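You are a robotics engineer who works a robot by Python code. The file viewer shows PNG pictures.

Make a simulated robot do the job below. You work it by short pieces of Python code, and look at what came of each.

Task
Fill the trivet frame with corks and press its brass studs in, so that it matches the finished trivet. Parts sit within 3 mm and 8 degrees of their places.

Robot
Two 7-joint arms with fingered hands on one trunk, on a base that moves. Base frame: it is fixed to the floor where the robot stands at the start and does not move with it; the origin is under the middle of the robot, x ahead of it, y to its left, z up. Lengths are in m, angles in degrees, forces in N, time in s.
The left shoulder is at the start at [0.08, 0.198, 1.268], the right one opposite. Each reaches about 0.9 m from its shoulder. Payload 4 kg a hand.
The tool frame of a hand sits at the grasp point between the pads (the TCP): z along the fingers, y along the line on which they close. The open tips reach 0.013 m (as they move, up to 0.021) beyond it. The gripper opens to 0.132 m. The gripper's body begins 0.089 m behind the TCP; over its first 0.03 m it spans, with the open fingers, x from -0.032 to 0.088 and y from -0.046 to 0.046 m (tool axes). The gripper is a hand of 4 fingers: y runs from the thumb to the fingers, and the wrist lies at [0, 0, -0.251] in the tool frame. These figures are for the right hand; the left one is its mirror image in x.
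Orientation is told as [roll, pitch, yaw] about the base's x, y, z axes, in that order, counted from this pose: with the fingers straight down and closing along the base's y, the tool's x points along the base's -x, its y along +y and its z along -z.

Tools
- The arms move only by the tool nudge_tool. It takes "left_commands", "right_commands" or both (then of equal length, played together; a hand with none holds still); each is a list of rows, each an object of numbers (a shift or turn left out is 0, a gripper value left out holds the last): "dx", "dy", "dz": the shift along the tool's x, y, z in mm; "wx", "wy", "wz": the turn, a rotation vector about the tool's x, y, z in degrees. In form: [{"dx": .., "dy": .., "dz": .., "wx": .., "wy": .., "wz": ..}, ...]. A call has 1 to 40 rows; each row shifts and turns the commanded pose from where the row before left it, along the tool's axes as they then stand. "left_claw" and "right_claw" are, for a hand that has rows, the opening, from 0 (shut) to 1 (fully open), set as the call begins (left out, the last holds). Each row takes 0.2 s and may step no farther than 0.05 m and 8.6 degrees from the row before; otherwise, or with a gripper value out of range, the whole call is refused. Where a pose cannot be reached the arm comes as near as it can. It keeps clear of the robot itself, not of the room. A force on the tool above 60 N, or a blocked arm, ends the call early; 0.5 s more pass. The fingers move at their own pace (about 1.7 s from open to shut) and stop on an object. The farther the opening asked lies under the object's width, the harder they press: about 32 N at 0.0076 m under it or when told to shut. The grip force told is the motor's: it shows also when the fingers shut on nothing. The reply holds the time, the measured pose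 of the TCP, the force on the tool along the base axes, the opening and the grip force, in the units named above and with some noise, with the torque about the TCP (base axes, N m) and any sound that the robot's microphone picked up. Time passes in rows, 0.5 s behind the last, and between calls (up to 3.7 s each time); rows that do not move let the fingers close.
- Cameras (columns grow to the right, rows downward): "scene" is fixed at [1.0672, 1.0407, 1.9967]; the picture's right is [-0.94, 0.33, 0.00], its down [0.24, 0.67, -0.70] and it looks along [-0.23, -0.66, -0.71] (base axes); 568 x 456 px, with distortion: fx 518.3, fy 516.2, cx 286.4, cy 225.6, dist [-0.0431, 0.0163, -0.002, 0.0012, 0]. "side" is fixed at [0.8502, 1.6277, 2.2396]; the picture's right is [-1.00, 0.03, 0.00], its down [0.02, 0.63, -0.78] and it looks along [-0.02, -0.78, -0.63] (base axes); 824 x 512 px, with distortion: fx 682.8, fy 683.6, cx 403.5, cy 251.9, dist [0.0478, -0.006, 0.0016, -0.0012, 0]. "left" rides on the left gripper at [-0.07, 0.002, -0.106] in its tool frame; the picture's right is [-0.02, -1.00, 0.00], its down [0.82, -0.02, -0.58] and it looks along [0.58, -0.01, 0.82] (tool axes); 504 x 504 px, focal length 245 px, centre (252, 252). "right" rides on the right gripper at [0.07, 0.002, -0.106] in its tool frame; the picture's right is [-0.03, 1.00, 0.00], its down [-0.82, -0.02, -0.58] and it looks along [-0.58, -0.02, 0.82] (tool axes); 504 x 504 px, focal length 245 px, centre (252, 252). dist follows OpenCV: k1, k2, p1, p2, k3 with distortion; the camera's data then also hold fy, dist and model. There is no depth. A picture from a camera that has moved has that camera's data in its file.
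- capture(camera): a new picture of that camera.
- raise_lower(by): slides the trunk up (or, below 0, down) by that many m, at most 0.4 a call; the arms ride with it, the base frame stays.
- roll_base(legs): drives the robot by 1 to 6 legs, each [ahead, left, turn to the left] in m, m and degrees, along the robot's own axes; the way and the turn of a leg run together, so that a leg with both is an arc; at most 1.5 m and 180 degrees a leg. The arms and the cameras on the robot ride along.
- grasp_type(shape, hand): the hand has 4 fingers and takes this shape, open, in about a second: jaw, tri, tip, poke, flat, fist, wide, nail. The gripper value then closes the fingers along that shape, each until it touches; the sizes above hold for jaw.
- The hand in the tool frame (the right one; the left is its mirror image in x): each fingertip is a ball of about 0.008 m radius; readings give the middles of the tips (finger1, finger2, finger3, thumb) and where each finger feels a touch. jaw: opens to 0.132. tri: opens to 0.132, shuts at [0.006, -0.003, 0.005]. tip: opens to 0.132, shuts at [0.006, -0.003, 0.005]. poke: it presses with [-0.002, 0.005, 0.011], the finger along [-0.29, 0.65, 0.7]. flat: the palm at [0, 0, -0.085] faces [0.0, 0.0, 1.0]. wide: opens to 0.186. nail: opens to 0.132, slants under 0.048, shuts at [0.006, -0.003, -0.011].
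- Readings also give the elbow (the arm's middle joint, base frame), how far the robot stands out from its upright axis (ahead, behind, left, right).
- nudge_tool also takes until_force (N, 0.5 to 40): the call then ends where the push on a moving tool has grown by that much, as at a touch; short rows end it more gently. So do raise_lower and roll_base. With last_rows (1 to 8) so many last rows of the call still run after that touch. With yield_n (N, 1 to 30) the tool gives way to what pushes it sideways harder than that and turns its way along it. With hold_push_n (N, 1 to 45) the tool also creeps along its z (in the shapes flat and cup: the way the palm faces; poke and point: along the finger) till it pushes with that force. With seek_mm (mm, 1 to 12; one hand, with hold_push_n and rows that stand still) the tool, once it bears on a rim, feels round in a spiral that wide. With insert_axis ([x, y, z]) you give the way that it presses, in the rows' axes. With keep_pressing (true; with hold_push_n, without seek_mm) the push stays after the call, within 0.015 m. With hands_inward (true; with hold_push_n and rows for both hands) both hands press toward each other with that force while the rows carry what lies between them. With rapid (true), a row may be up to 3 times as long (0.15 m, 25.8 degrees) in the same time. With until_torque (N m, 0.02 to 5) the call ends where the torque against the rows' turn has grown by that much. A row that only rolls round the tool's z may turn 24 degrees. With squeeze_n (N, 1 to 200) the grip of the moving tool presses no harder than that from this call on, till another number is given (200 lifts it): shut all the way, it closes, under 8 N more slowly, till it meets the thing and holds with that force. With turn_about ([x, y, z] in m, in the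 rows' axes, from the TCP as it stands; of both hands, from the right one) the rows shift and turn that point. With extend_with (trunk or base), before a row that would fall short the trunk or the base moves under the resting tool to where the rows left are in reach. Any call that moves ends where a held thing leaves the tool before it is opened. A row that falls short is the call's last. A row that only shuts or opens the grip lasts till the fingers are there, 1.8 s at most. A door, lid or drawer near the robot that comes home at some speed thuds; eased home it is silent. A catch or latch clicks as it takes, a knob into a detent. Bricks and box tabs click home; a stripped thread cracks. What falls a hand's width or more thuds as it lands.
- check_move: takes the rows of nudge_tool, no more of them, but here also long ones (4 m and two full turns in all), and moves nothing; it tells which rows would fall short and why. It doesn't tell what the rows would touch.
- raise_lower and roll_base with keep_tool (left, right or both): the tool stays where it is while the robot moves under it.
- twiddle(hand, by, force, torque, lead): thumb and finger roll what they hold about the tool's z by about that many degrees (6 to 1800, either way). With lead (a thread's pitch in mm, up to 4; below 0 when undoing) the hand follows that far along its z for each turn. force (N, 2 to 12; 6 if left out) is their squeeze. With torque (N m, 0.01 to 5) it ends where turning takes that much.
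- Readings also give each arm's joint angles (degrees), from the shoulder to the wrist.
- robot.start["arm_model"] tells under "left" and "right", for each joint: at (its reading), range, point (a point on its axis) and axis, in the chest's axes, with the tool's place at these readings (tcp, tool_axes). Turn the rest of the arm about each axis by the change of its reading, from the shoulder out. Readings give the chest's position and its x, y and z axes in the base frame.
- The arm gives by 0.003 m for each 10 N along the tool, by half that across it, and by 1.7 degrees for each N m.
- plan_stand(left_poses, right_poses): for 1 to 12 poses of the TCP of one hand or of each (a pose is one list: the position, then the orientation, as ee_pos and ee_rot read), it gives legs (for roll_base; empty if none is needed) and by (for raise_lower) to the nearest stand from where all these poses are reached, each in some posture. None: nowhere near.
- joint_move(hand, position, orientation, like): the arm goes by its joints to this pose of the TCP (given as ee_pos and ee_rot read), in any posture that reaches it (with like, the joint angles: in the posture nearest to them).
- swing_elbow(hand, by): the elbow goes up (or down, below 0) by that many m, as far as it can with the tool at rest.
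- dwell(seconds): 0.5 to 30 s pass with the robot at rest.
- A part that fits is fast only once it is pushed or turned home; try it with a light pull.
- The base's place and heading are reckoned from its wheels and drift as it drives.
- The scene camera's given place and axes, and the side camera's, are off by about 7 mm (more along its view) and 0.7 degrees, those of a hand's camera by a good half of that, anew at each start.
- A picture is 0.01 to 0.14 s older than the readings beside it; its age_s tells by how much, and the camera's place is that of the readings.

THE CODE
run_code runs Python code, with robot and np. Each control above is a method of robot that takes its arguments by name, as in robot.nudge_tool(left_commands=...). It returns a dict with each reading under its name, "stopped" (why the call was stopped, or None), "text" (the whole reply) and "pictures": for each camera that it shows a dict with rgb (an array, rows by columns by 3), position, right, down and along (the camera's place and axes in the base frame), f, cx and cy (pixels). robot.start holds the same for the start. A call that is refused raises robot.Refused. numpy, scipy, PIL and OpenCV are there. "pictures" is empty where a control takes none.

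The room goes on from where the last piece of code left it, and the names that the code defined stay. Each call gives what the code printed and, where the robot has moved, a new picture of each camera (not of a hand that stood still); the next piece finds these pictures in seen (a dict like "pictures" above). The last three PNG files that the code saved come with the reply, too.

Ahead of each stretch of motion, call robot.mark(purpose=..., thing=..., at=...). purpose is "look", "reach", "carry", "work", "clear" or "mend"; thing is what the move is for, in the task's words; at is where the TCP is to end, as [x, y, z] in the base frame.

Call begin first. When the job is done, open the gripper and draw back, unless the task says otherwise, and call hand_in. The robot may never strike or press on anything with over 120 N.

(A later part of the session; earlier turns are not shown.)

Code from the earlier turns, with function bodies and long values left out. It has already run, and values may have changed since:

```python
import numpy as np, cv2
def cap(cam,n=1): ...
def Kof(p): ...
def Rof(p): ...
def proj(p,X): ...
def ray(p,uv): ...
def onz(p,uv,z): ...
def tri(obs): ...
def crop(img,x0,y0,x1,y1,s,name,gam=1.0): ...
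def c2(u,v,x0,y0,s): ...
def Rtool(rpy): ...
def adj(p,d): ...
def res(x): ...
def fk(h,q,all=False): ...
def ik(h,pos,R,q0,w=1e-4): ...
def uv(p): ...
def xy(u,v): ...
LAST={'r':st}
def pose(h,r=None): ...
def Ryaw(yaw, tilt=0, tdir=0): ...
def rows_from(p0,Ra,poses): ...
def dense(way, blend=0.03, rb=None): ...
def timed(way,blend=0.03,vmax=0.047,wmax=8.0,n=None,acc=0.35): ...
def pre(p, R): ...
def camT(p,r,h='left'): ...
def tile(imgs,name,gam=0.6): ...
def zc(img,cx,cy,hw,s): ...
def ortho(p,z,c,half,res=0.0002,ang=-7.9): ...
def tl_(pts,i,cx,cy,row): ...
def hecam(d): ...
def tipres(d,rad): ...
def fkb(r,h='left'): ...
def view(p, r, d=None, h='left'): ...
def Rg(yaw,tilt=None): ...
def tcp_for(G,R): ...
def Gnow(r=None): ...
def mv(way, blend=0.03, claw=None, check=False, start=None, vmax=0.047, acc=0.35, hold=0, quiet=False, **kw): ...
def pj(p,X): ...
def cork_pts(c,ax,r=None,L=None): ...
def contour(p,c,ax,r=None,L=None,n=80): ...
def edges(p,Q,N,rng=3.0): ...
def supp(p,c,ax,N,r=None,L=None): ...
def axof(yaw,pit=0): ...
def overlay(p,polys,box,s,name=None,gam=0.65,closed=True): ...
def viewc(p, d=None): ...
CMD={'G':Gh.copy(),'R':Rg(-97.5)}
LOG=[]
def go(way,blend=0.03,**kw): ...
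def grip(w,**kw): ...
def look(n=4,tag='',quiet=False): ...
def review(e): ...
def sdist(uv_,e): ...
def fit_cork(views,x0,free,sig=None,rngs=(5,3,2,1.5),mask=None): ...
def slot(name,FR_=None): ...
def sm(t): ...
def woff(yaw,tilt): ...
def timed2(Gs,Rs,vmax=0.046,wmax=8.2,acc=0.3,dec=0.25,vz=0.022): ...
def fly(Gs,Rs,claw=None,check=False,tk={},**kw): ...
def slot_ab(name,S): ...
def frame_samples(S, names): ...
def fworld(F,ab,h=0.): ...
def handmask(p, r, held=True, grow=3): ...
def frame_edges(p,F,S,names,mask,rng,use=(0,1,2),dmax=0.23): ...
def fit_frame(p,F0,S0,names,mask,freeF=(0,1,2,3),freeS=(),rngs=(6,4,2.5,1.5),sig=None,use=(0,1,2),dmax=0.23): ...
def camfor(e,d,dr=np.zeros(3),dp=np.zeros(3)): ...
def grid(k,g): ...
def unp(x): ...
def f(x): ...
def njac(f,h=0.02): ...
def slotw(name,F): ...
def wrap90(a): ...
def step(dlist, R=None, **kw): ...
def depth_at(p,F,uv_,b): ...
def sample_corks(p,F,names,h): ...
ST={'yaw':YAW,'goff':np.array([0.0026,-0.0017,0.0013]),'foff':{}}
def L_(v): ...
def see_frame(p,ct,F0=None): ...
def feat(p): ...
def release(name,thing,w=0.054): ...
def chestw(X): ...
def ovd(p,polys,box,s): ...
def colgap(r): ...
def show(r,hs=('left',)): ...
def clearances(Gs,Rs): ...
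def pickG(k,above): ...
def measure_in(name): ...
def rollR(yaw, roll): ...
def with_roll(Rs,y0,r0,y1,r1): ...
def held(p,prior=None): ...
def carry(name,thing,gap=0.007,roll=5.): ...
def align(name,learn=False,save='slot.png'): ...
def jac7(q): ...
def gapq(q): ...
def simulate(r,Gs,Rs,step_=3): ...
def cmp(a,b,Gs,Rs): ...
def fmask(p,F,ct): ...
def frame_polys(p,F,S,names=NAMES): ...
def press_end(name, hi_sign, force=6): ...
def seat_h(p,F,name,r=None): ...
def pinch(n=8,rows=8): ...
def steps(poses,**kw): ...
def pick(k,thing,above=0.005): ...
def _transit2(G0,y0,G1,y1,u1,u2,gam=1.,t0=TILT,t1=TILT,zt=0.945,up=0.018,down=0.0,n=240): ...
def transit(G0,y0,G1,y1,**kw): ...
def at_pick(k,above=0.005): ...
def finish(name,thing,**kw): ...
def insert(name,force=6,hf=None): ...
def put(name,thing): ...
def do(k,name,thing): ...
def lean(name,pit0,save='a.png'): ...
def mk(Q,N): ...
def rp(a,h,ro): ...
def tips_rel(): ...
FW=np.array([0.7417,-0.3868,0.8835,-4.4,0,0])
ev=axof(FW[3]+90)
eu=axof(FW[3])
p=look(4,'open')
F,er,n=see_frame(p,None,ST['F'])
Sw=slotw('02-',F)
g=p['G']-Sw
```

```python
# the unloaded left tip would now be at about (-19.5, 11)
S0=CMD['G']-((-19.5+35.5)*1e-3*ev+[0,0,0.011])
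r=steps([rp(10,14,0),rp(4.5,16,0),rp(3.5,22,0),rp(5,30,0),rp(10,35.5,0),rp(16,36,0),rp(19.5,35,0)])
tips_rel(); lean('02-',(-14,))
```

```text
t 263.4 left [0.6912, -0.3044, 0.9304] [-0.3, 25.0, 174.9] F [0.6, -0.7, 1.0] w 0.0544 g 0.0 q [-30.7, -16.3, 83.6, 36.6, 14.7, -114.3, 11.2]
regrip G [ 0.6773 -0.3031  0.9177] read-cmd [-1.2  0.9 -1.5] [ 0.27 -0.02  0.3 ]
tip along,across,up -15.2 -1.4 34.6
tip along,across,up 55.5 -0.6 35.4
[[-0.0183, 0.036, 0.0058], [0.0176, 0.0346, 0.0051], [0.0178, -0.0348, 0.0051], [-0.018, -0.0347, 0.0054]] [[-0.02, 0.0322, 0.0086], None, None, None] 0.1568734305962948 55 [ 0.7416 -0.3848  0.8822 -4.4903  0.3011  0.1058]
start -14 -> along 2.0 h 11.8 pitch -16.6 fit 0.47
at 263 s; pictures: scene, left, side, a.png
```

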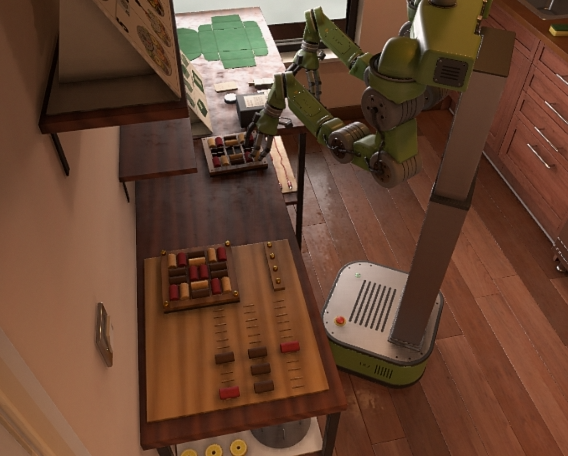

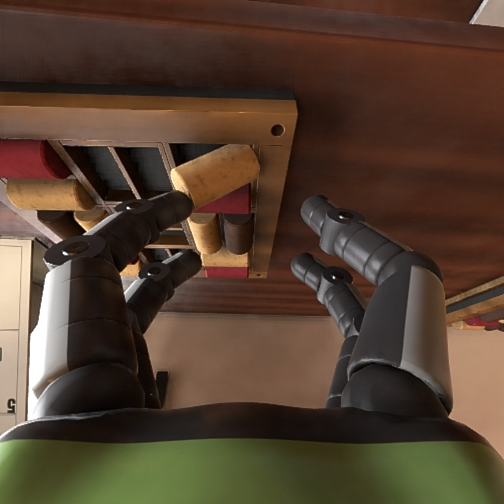

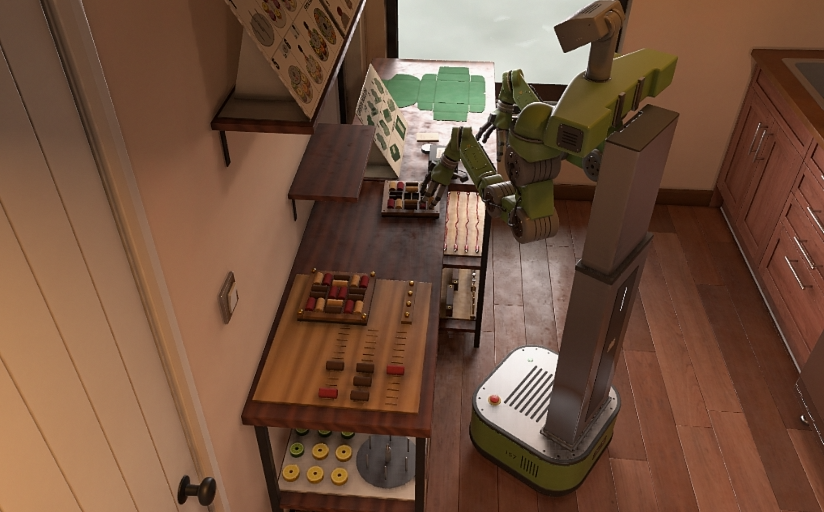

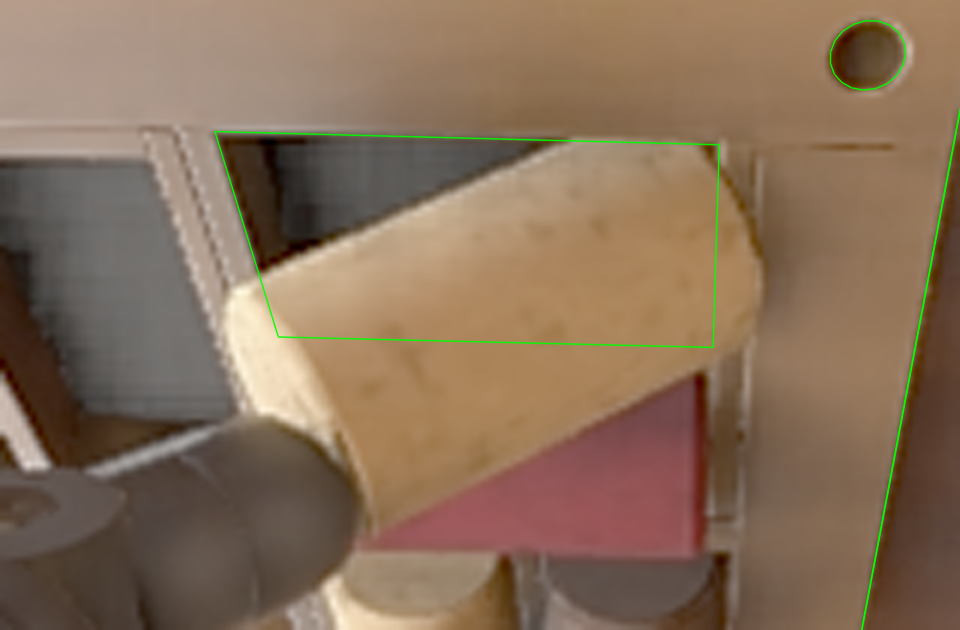

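```python
S0=CMD['G']-((-15.2+35.5)*1e-3*ev+[0,0,0.0350])
def tp(a,h): return rp(a+35.5,h,0)
r=steps([tp(-17.2,32.5),tp(-19.2,30),tp(-21,27.5),tp(-22.5,25.5),tp(-23.3,24.3),tp(-25,24),tp(-28,24),tp(-31,24),tp(-32,24.5)])
tips_rel(); lean('02-',(-14,-25))
```

```text
t 265.4 left [0.6905, -0.3229, 0.921] [-0.5, 24.9, 175.0] F [0.1, -0.2, 0.2] w 0.0537 g 0.0 q [-31.5, -11.2, 79.6, 33.5, 13.4, -112.3, 11.6]
regrip G [ 0.6766 -0.3216  0.9083] read-cmd [-0.7 -0.8 -0.4] [0.46 0.06 0.48]
tip along,across,up -28.2 -0.7 23.7
tip along,across,up 39.1 0.2 24.5
[[-0.0185, 0.0326, 0.0055], [0.0176, 0.0346, 0.0051], [0.0178, -0.0348, 0.0051], [-0.018, -0.0347, 0.0054]] None 0.1586838500581903 54 [ 0.7414 -0.3867  0.8839 -4.3305  0.2971  0.1061]
start -14 -> along 0.6 h 5.6 pitch -14.8 fit 0.18
start -25 -> along 0.2 h 11.9 pitch -30.9 fit 0.35
at 265 s; pictures: scene, left, side, a.png
```

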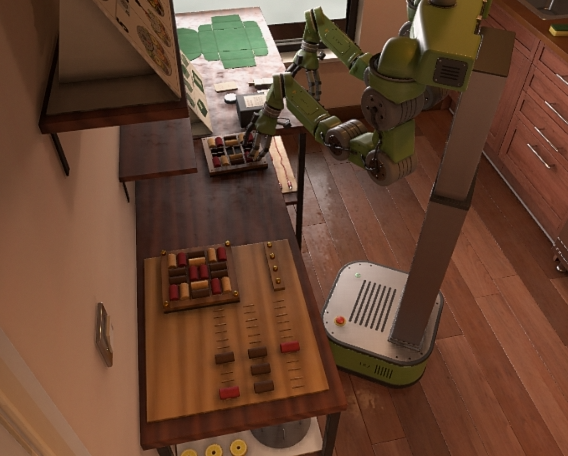

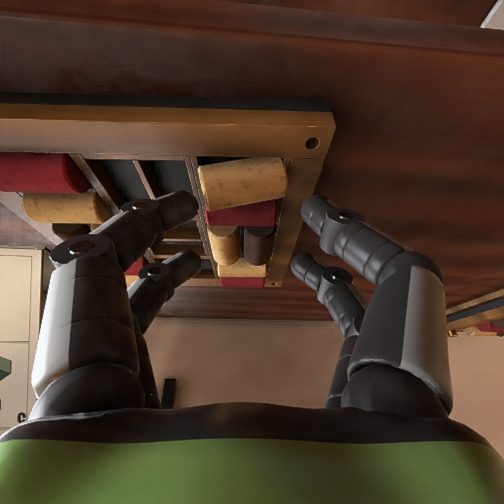

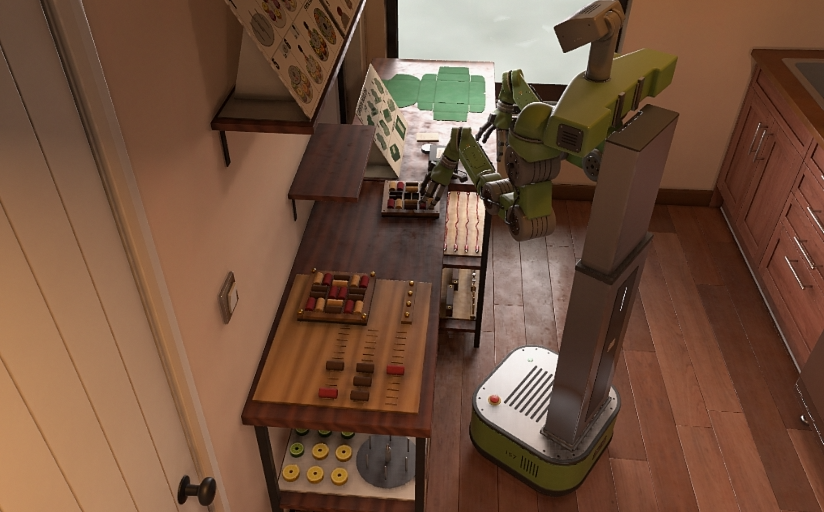

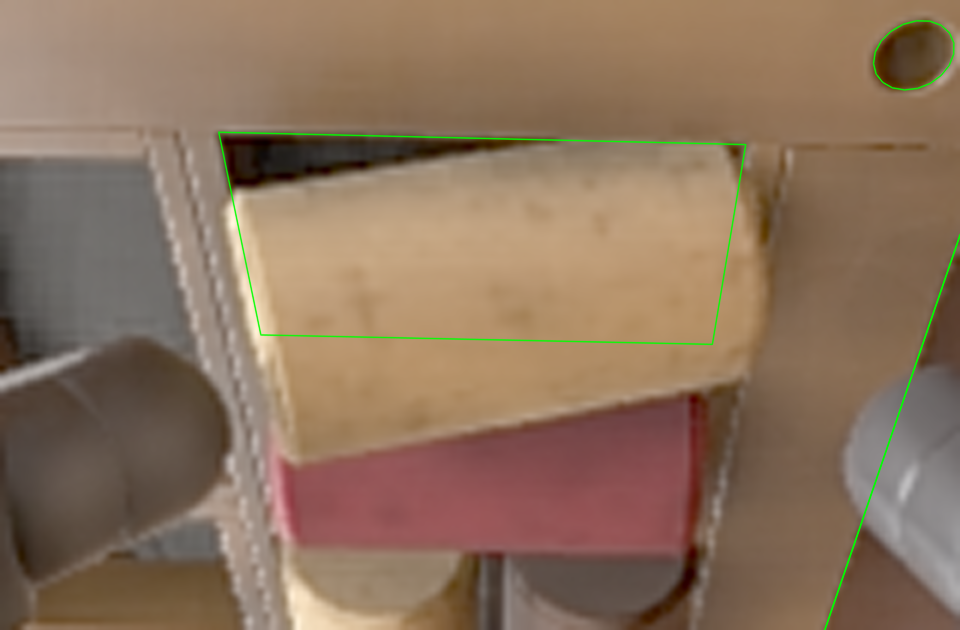

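```python
r=steps([tp(-33,29),tp(-33,35),tp(-31,40),tp(-25,41),tp(-18,40),tp(-15.5,37),tp(-15.5,35)])
tips_rel(); lean('02-',(-14,))
```

```text
t 267.1 left [0.6922, -0.3066, 0.9314] [-0.5, 24.9, 175.0] F [0.5, 0.2, 0.2] w 0.0538 g 0.0 q [-30.7, -15.9, 83.5, 36.2, 14.6, -114.3, 11.1]
regrip G [ 0.6783 -0.3053  0.9187] read-cmd [-0.2 -1.  -0.5] [0.46 0.06 0.48]
tip along,across,up -13.9 0.7 35.0
tip along,across,up 54.7 0.3 35.8
[[-0.0173, 0.0339, 0.006], [0.0176, 0.0346, 0.0051], [0.0178, -0.0348, 0.0051], [-0.018, -0.0347, 0.0054]] None 0.1471298834684373 58 [ 0.7417 -0.386   0.8829 -4.319   0.319   0.1163]
start -14 -> along 0.8 h 5.8 pitch -15.2 fit 0.23
at 267 s; pictures: scene, left, side, a.png
```

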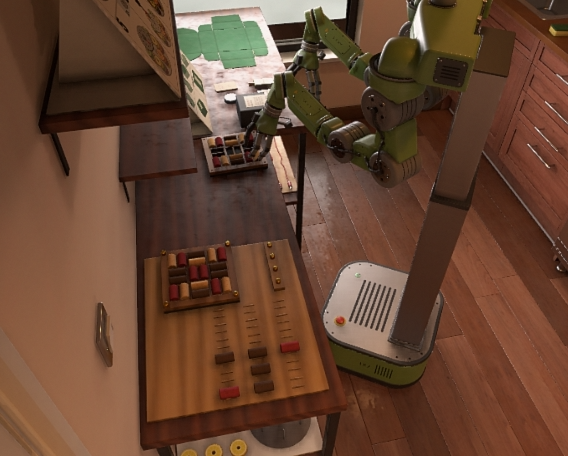

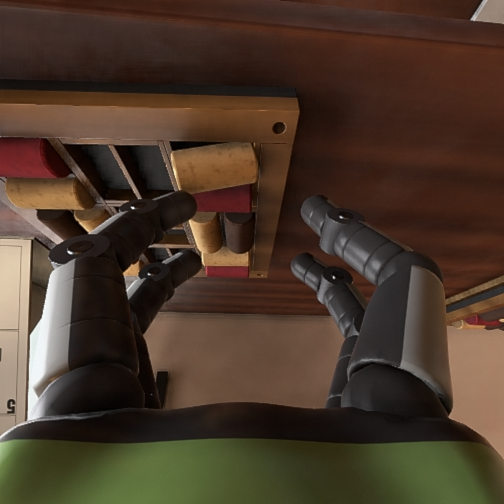

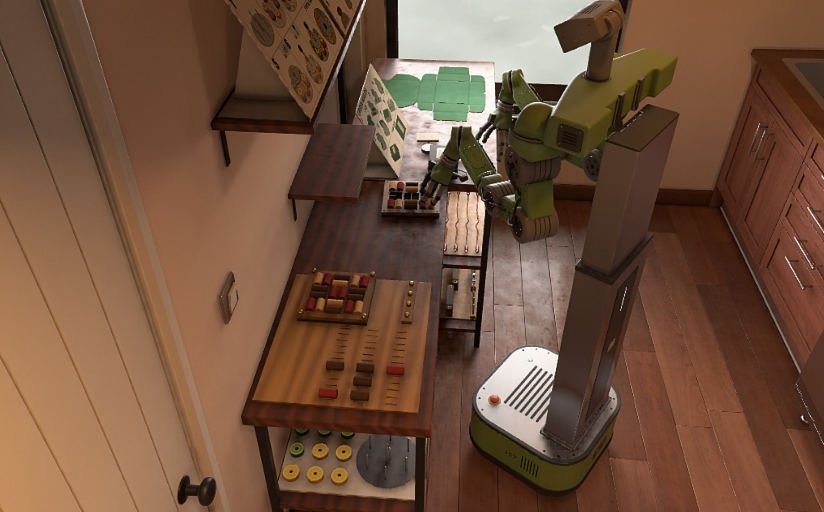

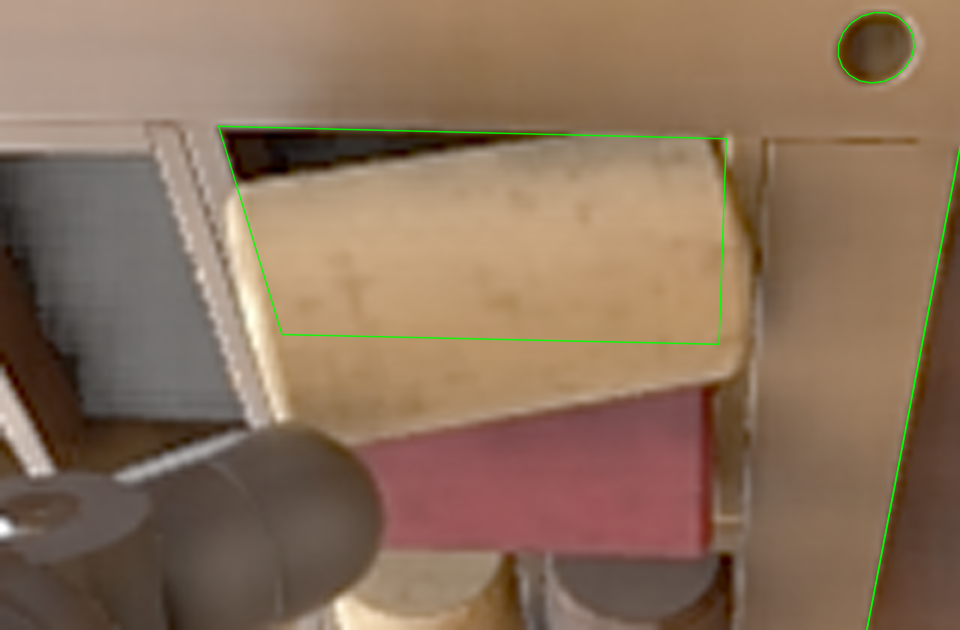

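```python
r=step([0.001*ev+0.0005*eu+[0,0,-0.001]]+[0.0002*ev+[0,0,-0.002]]*10,until_force=28)
tips_rel(); lean('02-',(0,-7,-14))
```

```text
t 269.8 left [0.6935, -0.3058, 0.926] [1.9, 25.0, 176.0] F [0.0, 2.9, 24.6] w 0.0536 g 0.0 q [-29.9, -17.3, 82.7, 37.7, 14.0, -110.9, 9.8]
regrip G [ 0.6796 -0.305   0.9133] read-cmd [ 0.3 -3.6 15.1] [-1.72  0.14  0.47]
tip along,across,up -11.7 -0.2 30.5
tip along,across,up 55.2 1.3 27.5
[[-0.0185, 0.0322, 0.0041], [0.0176, 0.0346, 0.0051], [0.0178, -0.0348, 0.0051], [-0.018, -0.0347, 0.0054]] [[-0.0229, 0.0317, 0.0129], None, None, None] 0.16496990818328663 55 [ 0.7419 -0.3861  0.8845 -4.3802  0.3277  0.1288]
start 0 -> along 0.6 h 4.8 pitch -13.3 fit 0.17
start -7 -> along 0.8 h 5.2 pitch -13.5 fit 0.2
start -14 -> along 1.3 h 6.2 pitch -13.8 fit 0.18
at 270 s; pictures: scene, left, side, a.png
```

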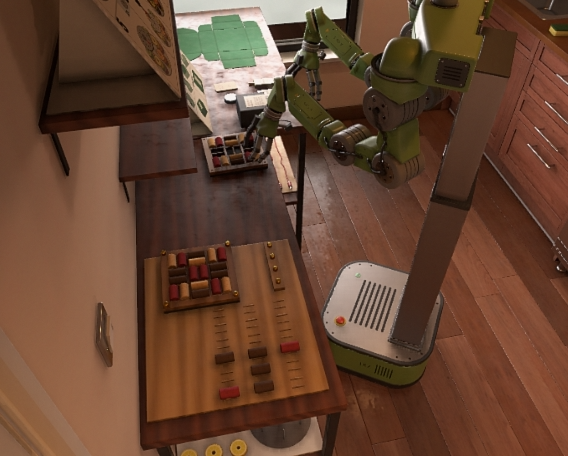

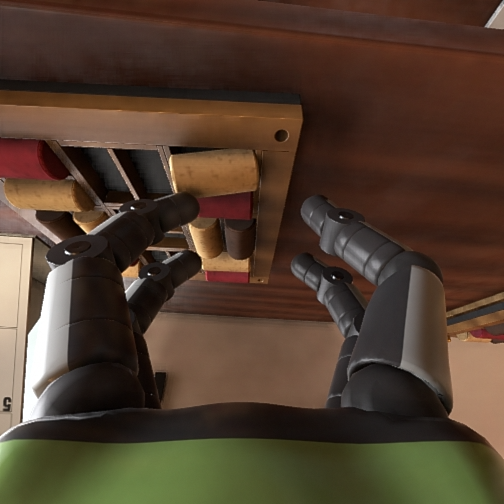

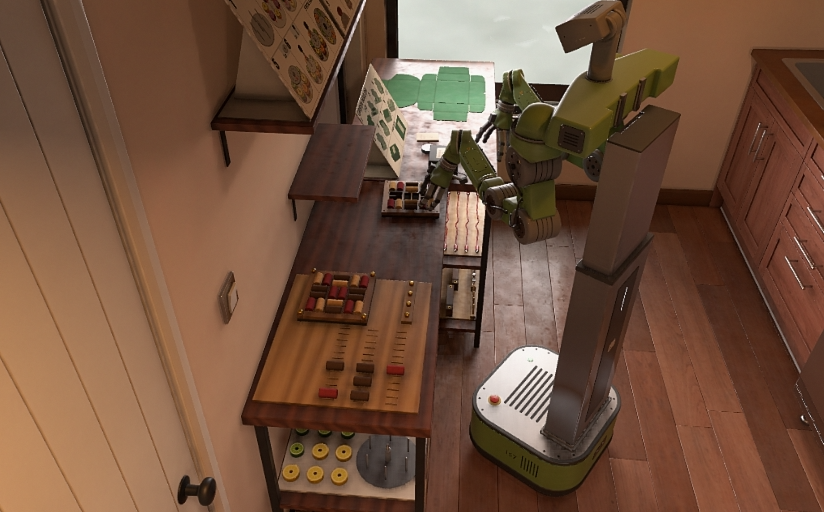

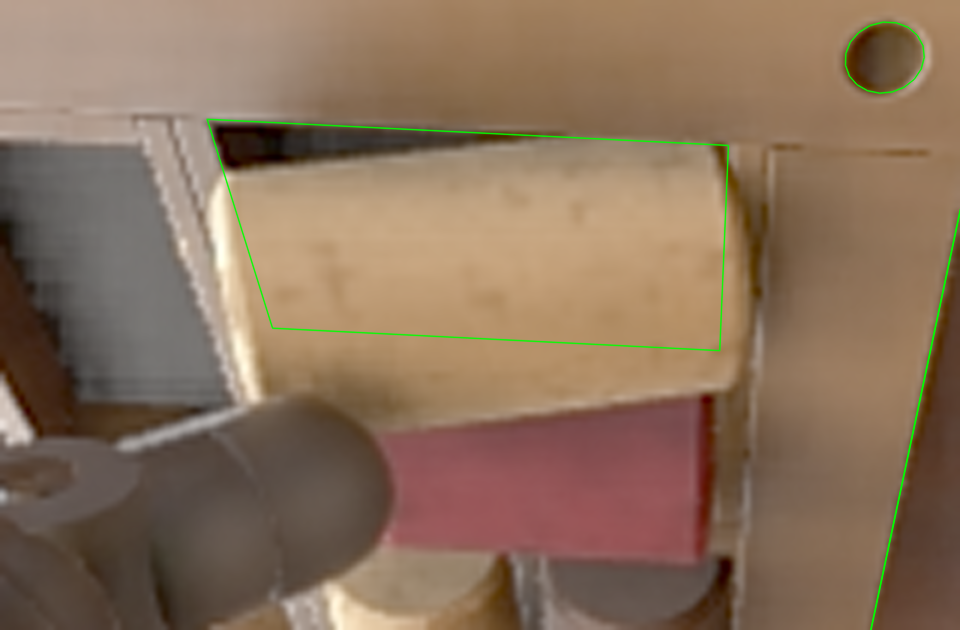

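```python
r=step([0.002*ev+[0,0,-0.0005]]*4+[0.0005*ev+[0,0,-0.001]]*2,until_force=14)
tips_rel(); lean('02-',(0,-7,-14))
```

```text
t 271.5 left [0.6936, -0.2978, 0.9259] [2.8, 25.1, 176.3] F [0.9, 2.3, 28.8] w 0.0554 g 0.0 q [-29.3, -20.6, 84.2, 40.0, 14.1, -110.2, 9.1]
regrip G [ 0.6797 -0.2972  0.9132] read-cmd [-0.2 -4.7 18.9] [-2.54  0.1   0.38]
tip along,across,up -10.8 -0.5 30.4
tip along,across,up 63.1 0.6 27.6
[[-0.0187, 0.0392, 0.0056], [0.0176, 0.0346, 0.0051], [0.0178, -0.0348, 0.0051], [-0.018, -0.0347, 0.0054]] [[-0.0232, 0.04, 0.0146], None, None, None] 0.13510927407900136 50 [ 0.742  -0.3864  0.8837 -4.4937  0.3586  0.1006]
start 0 -> along 0.5 h 4.6 pitch -12.0 fit 0.23
start -7 -> along 0.4 h 4.7 pitch -13.1 fit 0.18
start -14 -> along 0.5 h 4.9 pitch -13.3 fit 0.18
at 272 s; pictures: scene, left, side, a.png
```

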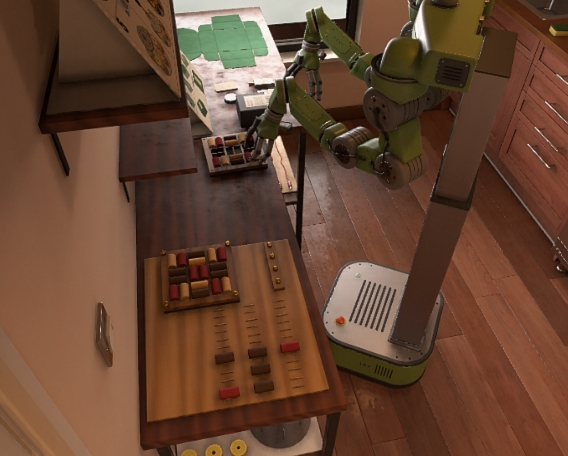

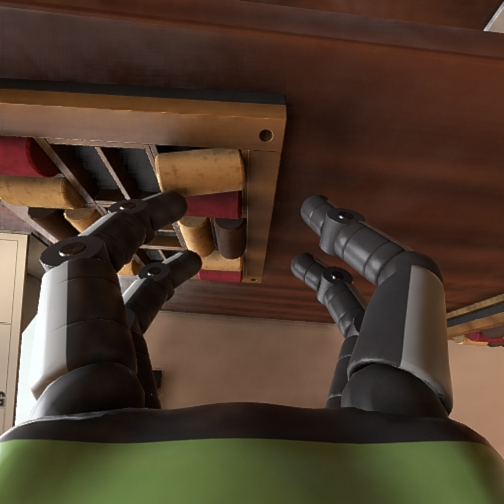

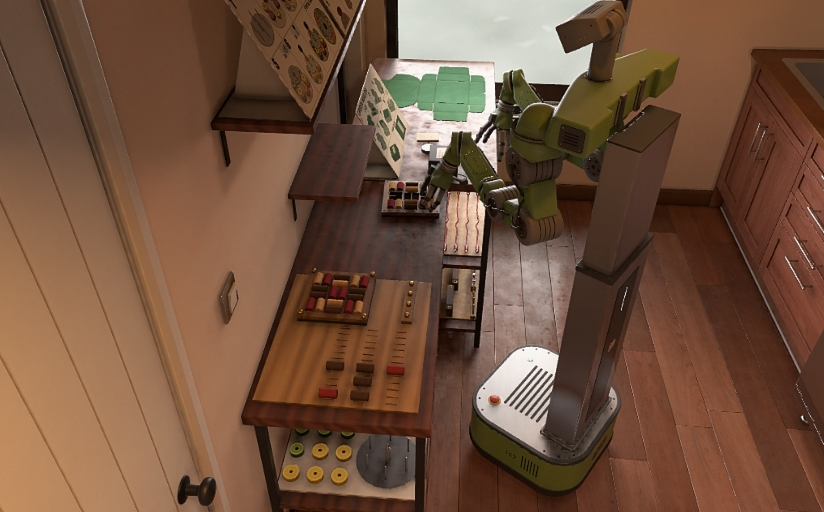

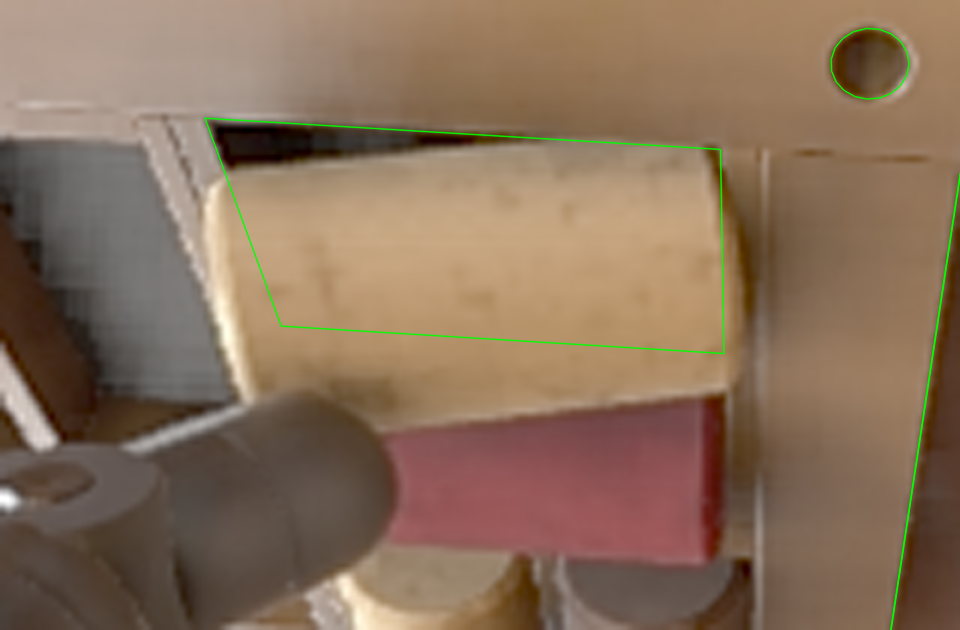

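```python
robot.mark(purpose='mend',thing='tan cork',at=L_(tcp_for(slotw('02-',ST['F'])+[0,0,0.011],Rg(ST['yaw']))))
# the commanded tip is now at about (-3.5, 10); S0 still holds
print((ev@(CMD['G']-S0))*1000-35.5,(CMD['G']-S0)[2]*1000)
r=steps([tp(-7,16),tp(-11,23),tp(-14,30),tp(-15,36),tp(-18,40),tp(-26,40),tp(-32,36),tp(-33.5,28),tp(-33.5,20),tp(-33.5,15)])
tips_rel(); lean('02-',(-14,))
```

```text
-3.5000000000001315 10.000000000000231
t 273.9 left [0.6895, -0.3236, 0.9117] [-0.5, 25.0, 174.9] F [0.3, -0.8, 0.4] w 0.0541 g 0.2 q [-31.7, -10.7, 78.5, 32.9, 12.7, -110.9, 11.5]
regrip G [ 0.6756 -0.3223  0.899 ] read-cmd [-1.5 -0.  -0.2] [ 0.45 -0.04  0.38]
tip along,across,up -32.9 -2.0 16.3
tip along,across,up 36.8 -0.4 16.5
[[-0.0188, 0.035, 0.0047], [0.0176, 0.0346, 0.0051], [0.0178, -0.0348, 0.0051], [-0.018, -0.0347, 0.0054]] None 0.17214206355846232 51 [ 0.7411 -0.3853  0.8825 -4.4181  0.3001  0.1043]
start -14 -> along 0.7 h 5.5 pitch -13.7 fit 0.16
at 274 s; pictures: scene, left, side, a.png
```

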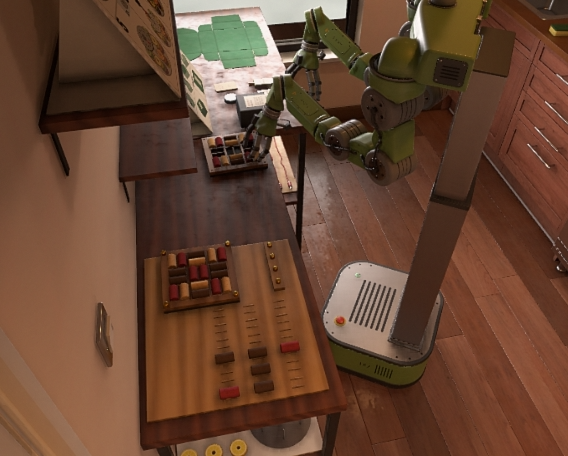

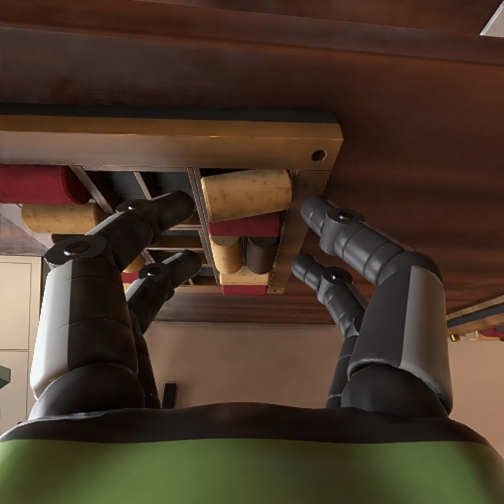

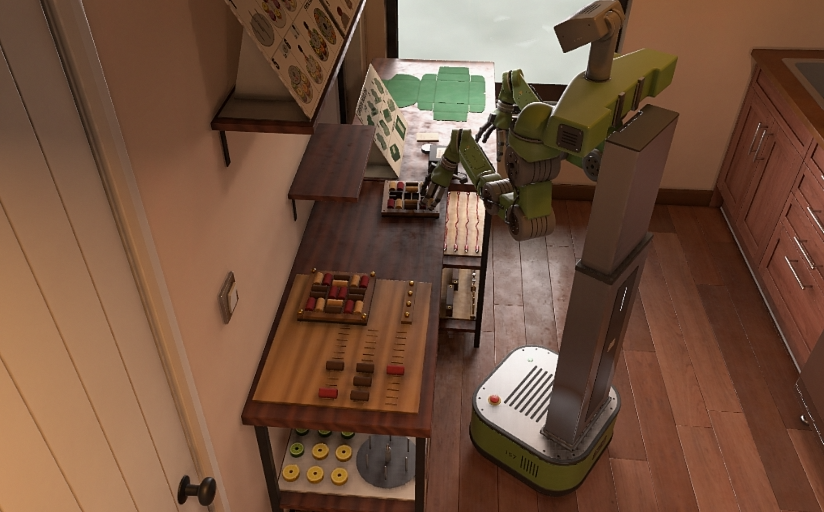

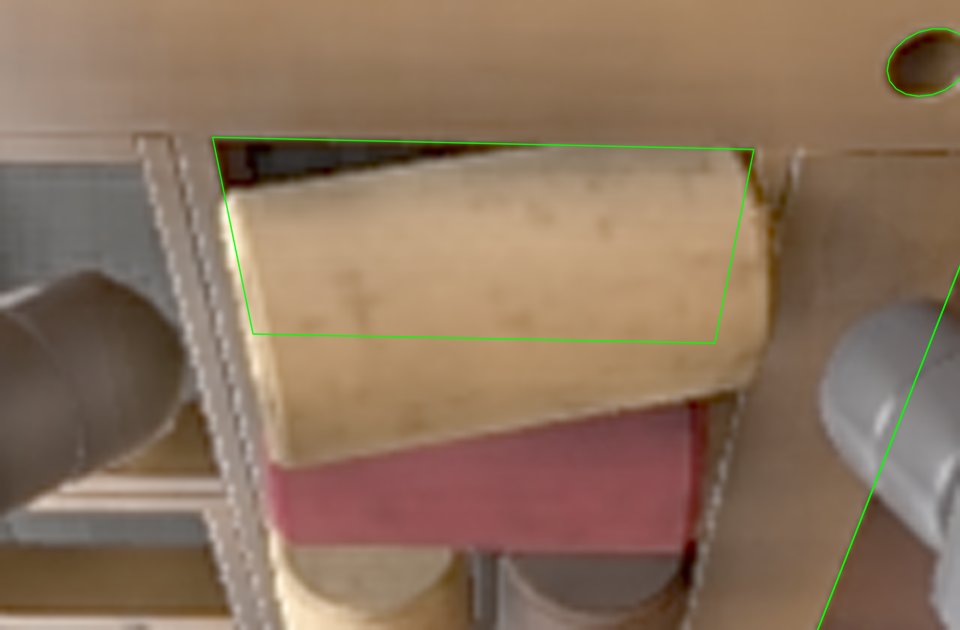

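```python
import inspect
names=[n for n,v in list(globals().items()) if callable(v) and getattr(v,'__module__',None) in (None,'__main__',globals().get('__name__')) and not n.startswith('_')]
tips_rel()
lean('02-',(-14,14),'a.png')
p=LOG[-1]['p']; crop(p['f32'],60,20,444,330,3,'b.png',gam=0.6)
ps=cap('side',6); c=proj(ps,[FW[:3]])[0]; crop(ps['f32'],int(c[0]-70),int(c[1]-70),int(c[0]+90),int(c[1]+50),6,'c.png',gam=0.7)
print(LAST['r']['text'])
```

```text
regrip G [ 0.6756 -0.3223  0.899 ] read-cmd [-1.5 -0.  -0.2] [ 0.45 -0.04  0.38]
tip along,across,up -32.9 -2.0 16.3
tip along,across,up 36.8 -0.4 16.6
[[-0.0188, 0.035, 0.0047], [0.0176, 0.0346, 0.0051], [0.0178, -0.0348, 0.0051], [-0.018, -0.0347, 0.0054]] None 0.17216867422344284 51 [ 0.7411 -0.3853  0.8825 -4.451   0.2317  0.1339]
start -14 -> along 0.7 h 5.6 pitch -13.7 fit 0.15
start 14 -> along 1.4 h 7.3 pitch 12.4 fit 0.48
time: 273.9
left_ee_pos: [0.6895, -0.3236, 0.9117]
left_ee_rot: [-0.5, 25.0, 174.9]
left_ft_force: [0.3, -0.8, 0.4]
left_moment: [0.04, 0.03, 0.02]
left_width: 0.0541
left_gripper_force: 0.2
left_shape: tip
left_fingertips: [[-0.0188, 0.035, 0.0047], [0.0176, 0.0346, 0.0051], [0.0178, -0.0348, 0.0051], [-0.018, -0.0347, 0.0054]]
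left_joint angles: [-31.7, -10.7, 78.5, 32.9, 12.7, -110.9, 11.5]
left_elbow: [0.4904, -0.0233, 1.1215]
right_ee_pos: [0.4461, -0.522, 0.9896]
right_ee_rot: [0.1, -15.3, 25.3]
right_ft_force: [0.1, 0.7, 0.6]
right_moment: [0.0, 0.03, 0.0]
right_width: 0.132
right_gripper_force: 0.0
right_shape: jaw
right_fingertips: [[0.0175, 0.0741, 0.0048], [-0.0172, 0.0737, 0.0053], [-0.0184, -0.0745, 0.0052], [0.018, -0.0744, 0.0051]]
right_joint angles: [20.7, -18.7, 90.6, 42.8, 135.8, 148.7, -51.2]
right_elbow: [0.2468, -0.2909, 1.1376]
left joints allow a turn about the tool's z of: [180.0, -160.0]
trunk travel left (down, up): [-0.725, 0.115]
robot x, y, heading: [0.2593, 0.0122, -41.2]
stands out: [0.597, 0.275, 0.29, 0.4]
chest position: [0.263, 0.0111, 1.3149]
chest axes: [[0.7528, -0.6583, -0.0021], [0.6583, 0.7528, 0.0009], [0.001, -0.002, 1.0]]
stops so far: 1
at 274 s; pictures: a.png, b.png, c.png
```

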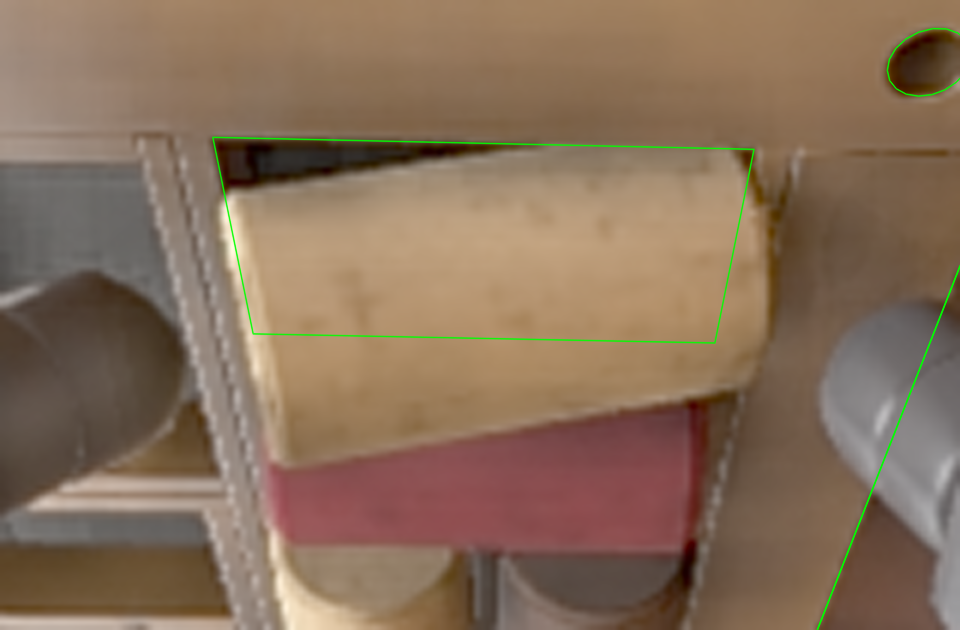

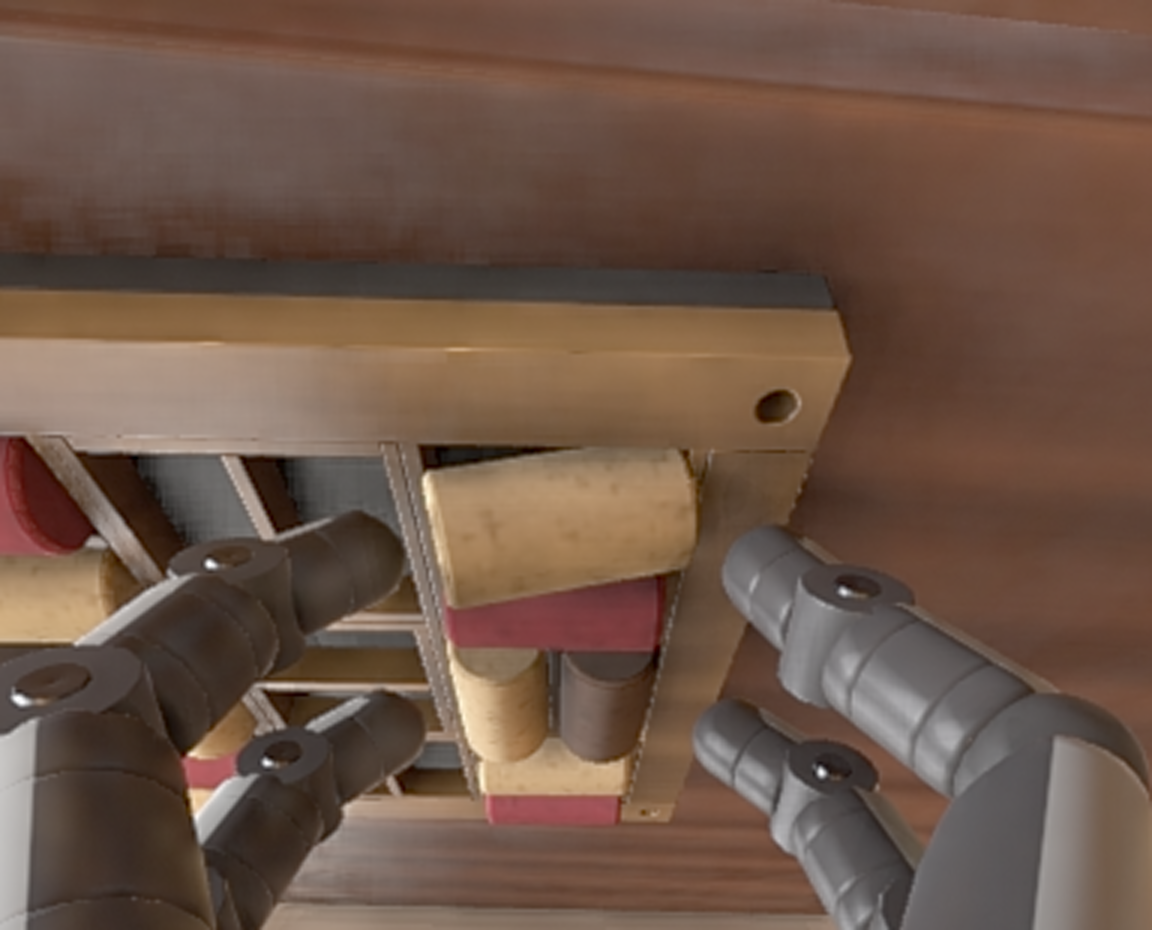

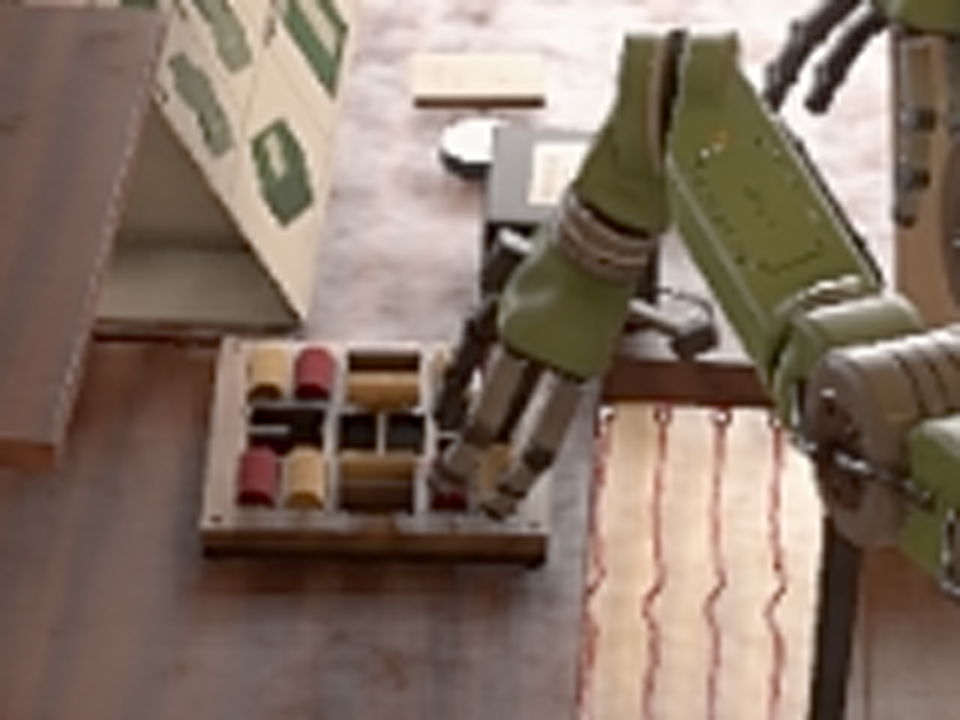

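```python
robot.mark(purpose='mend',thing='tan cork',at=L_(pose('left')[0]+[0,0,-0.006]))
z=np.array([0,0,1e-3])
r=step([eu*1.2e-3-2.5*z,-1.5*z,-0.8*z,-0.6*z,-0.5*z],until_force=1.5,left_claw=0.0505/0.132)
tips_rel()
p=LOG[-1]['p']; crop(p['f32'],160,140,360,260,5,'b.png',gam=0.6)
```

```text
t 275.2 left [0.6904, -0.3247, 0.9071] [-0.5, 25.0, 174.9] F [-0.2, 0.2, -0.3] w 0.0503 g 0.1 q [-31.5, -10.5, 77.7, 32.8, 12.2, -109.8, 11.0]
regrip G [ 0.6765 -0.3234  0.8944] read-cmd [-1.8 -1.   1.1] [ 0.45 -0.04  0.38]
tip along,across,up -31.5 0.3 10.6
tip along,across,up 34.9 0.7 11.2
[[-0.0182, 0.0336, 0.0052], [0.0184, 0.0329, 0.0051], [0.0172, -0.0328, 0.005], [-0.0183, -0.0328, 0.0051]] None 0.1452204836988998 43 [ 0.7404 -0.3863  0.8834 -4.49    0.2292  0.1275]
at 275 s; pictures: scene, left, side, b.png
```

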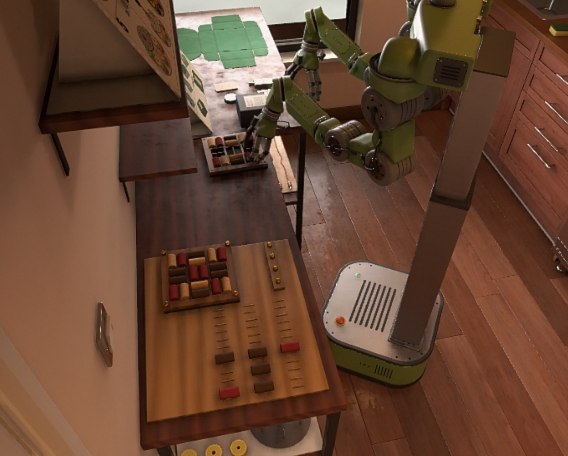

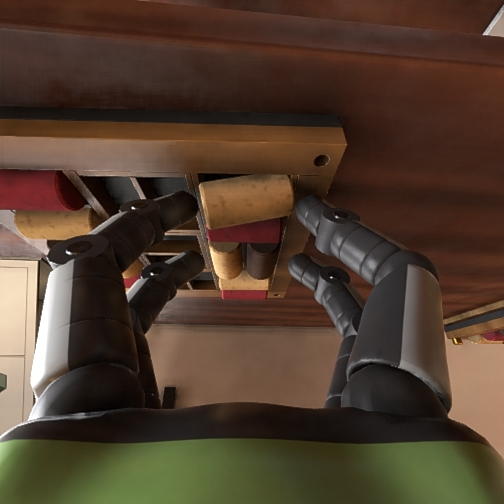

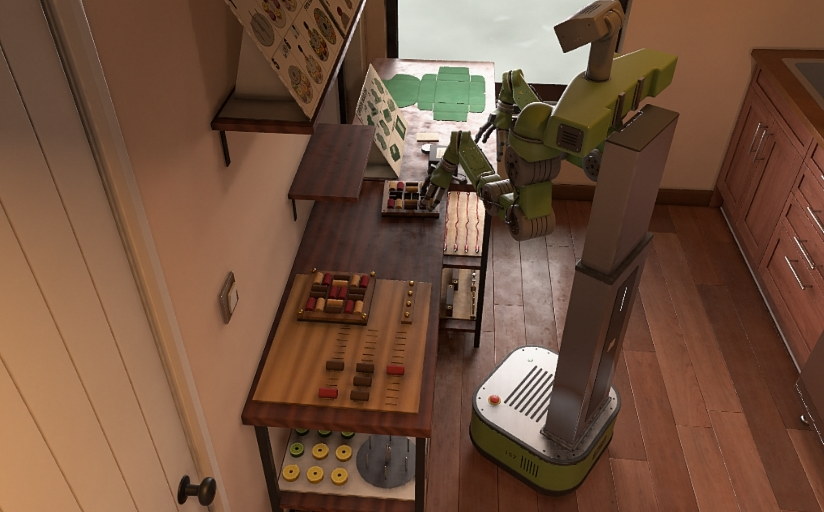

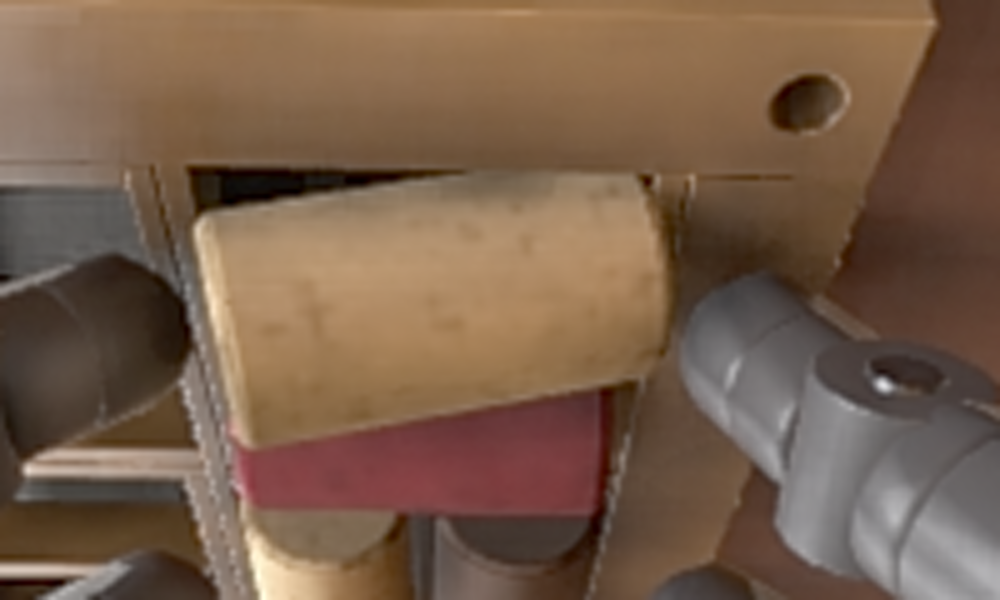

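```python
r=step([-0.4*z,-0.4*z,-0.4*z],until_force=1.2)
tips_rel()
if r['left_ft_force'][2]<2.5:
    r=pinch(6,9); tips_rel(); lean('02-',(-14,-6),'a.png')
p=LOG[-1]['p']; crop(p['f32'],160,140,360,260,5,'b.png',gam=0.6)
```

```text
t 276.1 left [0.6919, -0.3247, 0.9054] [-0.5, 25.0, 174.9] F [-0.5, 0.2, 1.3] w 0.05 g 0.0 q [-31.5, -10.3, 77.5, 32.8, 12.1, -109.6, 10.9]
regrip G [ 0.678  -0.3234  0.8927] read-cmd [-0.3 -1.   0.6] [ 0.45 -0.04  0.38]
tip along,across,up -31.9 0.4 9.8
tip along,across,up 34.5 0.9 10.4
[[-0.0182, 0.0336, 0.0052], [0.0184, 0.0329, 0.0051], [0.0172, -0.0328, 0.005], [-0.0183, -0.0328, 0.0051]] [None, None, None, [-0.0234, -0.0363, 0.0148]] 0.17865411781302493 41 [ 0.7418 -0.3859  0.8825 -4.4696  0.2425  0.1391]
t 278.6 left [0.6914, -0.325, 0.9051] [-0.5, 25.0, 174.9] F [-0.2, -0.7, 2.0] w 0.029 g 3.4 q [-31.5, -10.3, 77.5, 32.7, 12.2, -109.7, 11.0]
t 279.1 left [0.6906, -0.3248, 0.9061] [-0.5, 25.0, 174.9] F [0.6, -1.0, 0.8] w 0.0297 g 2.5 q [-31.5, -10.3, 77.5, 32.7, 12.2, -109.7, 11.1]
t 279.6 left [0.6907, -0.3248, 0.9061] [-0.5, 25.0, 174.9] F [0.1, -2.4, 1.3] w 0.0296 g 2.9 q [-31.5, -10.3, 77.5, 32.7, 12.2, -109.7, 11.1]
t 280.1 left [0.6907, -0.3247, 0.9061] [-0.5, 25.0, 174.9] F [0.6, -0.5, 1.2] w 0.0296 g 3.1 q [-31.5, -10.3, 77.5, 32.7, 12.2, -109.7, 11.1]
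regrip G [ 0.6768 -0.3234  0.8934] read-cmd [-1.5 -1.   1.3] [ 0.45 -0.04  0.38]
tip along,across,up -29.3 -0.4 9.9
tip along,across,up 30.4 0.6 10.3
[[-0.0183, 0.0307, 0.0046], [0.0183, 0.0074, 0.0047], [0.018, -0.0068, 0.0034], [-0.0179, -0.029, 0.0049]] [[-0.0217, 0.029, 0.0123], None, None, [-0.0199, -0.0265, 0.0082]] 0.19550417372026604 50 [ 0.7411 -0.3857  0.8837 -4.5017  0.2926  0.037 ]
start -14 -> along -0.8 h 8.3 pitch -7.9 fit 0.34
start -6 -> along -0.5 h 3.5 pitch 2.2 fit 0.43
at 280 s; pictures: scene, left, side, a.png, b.png
```

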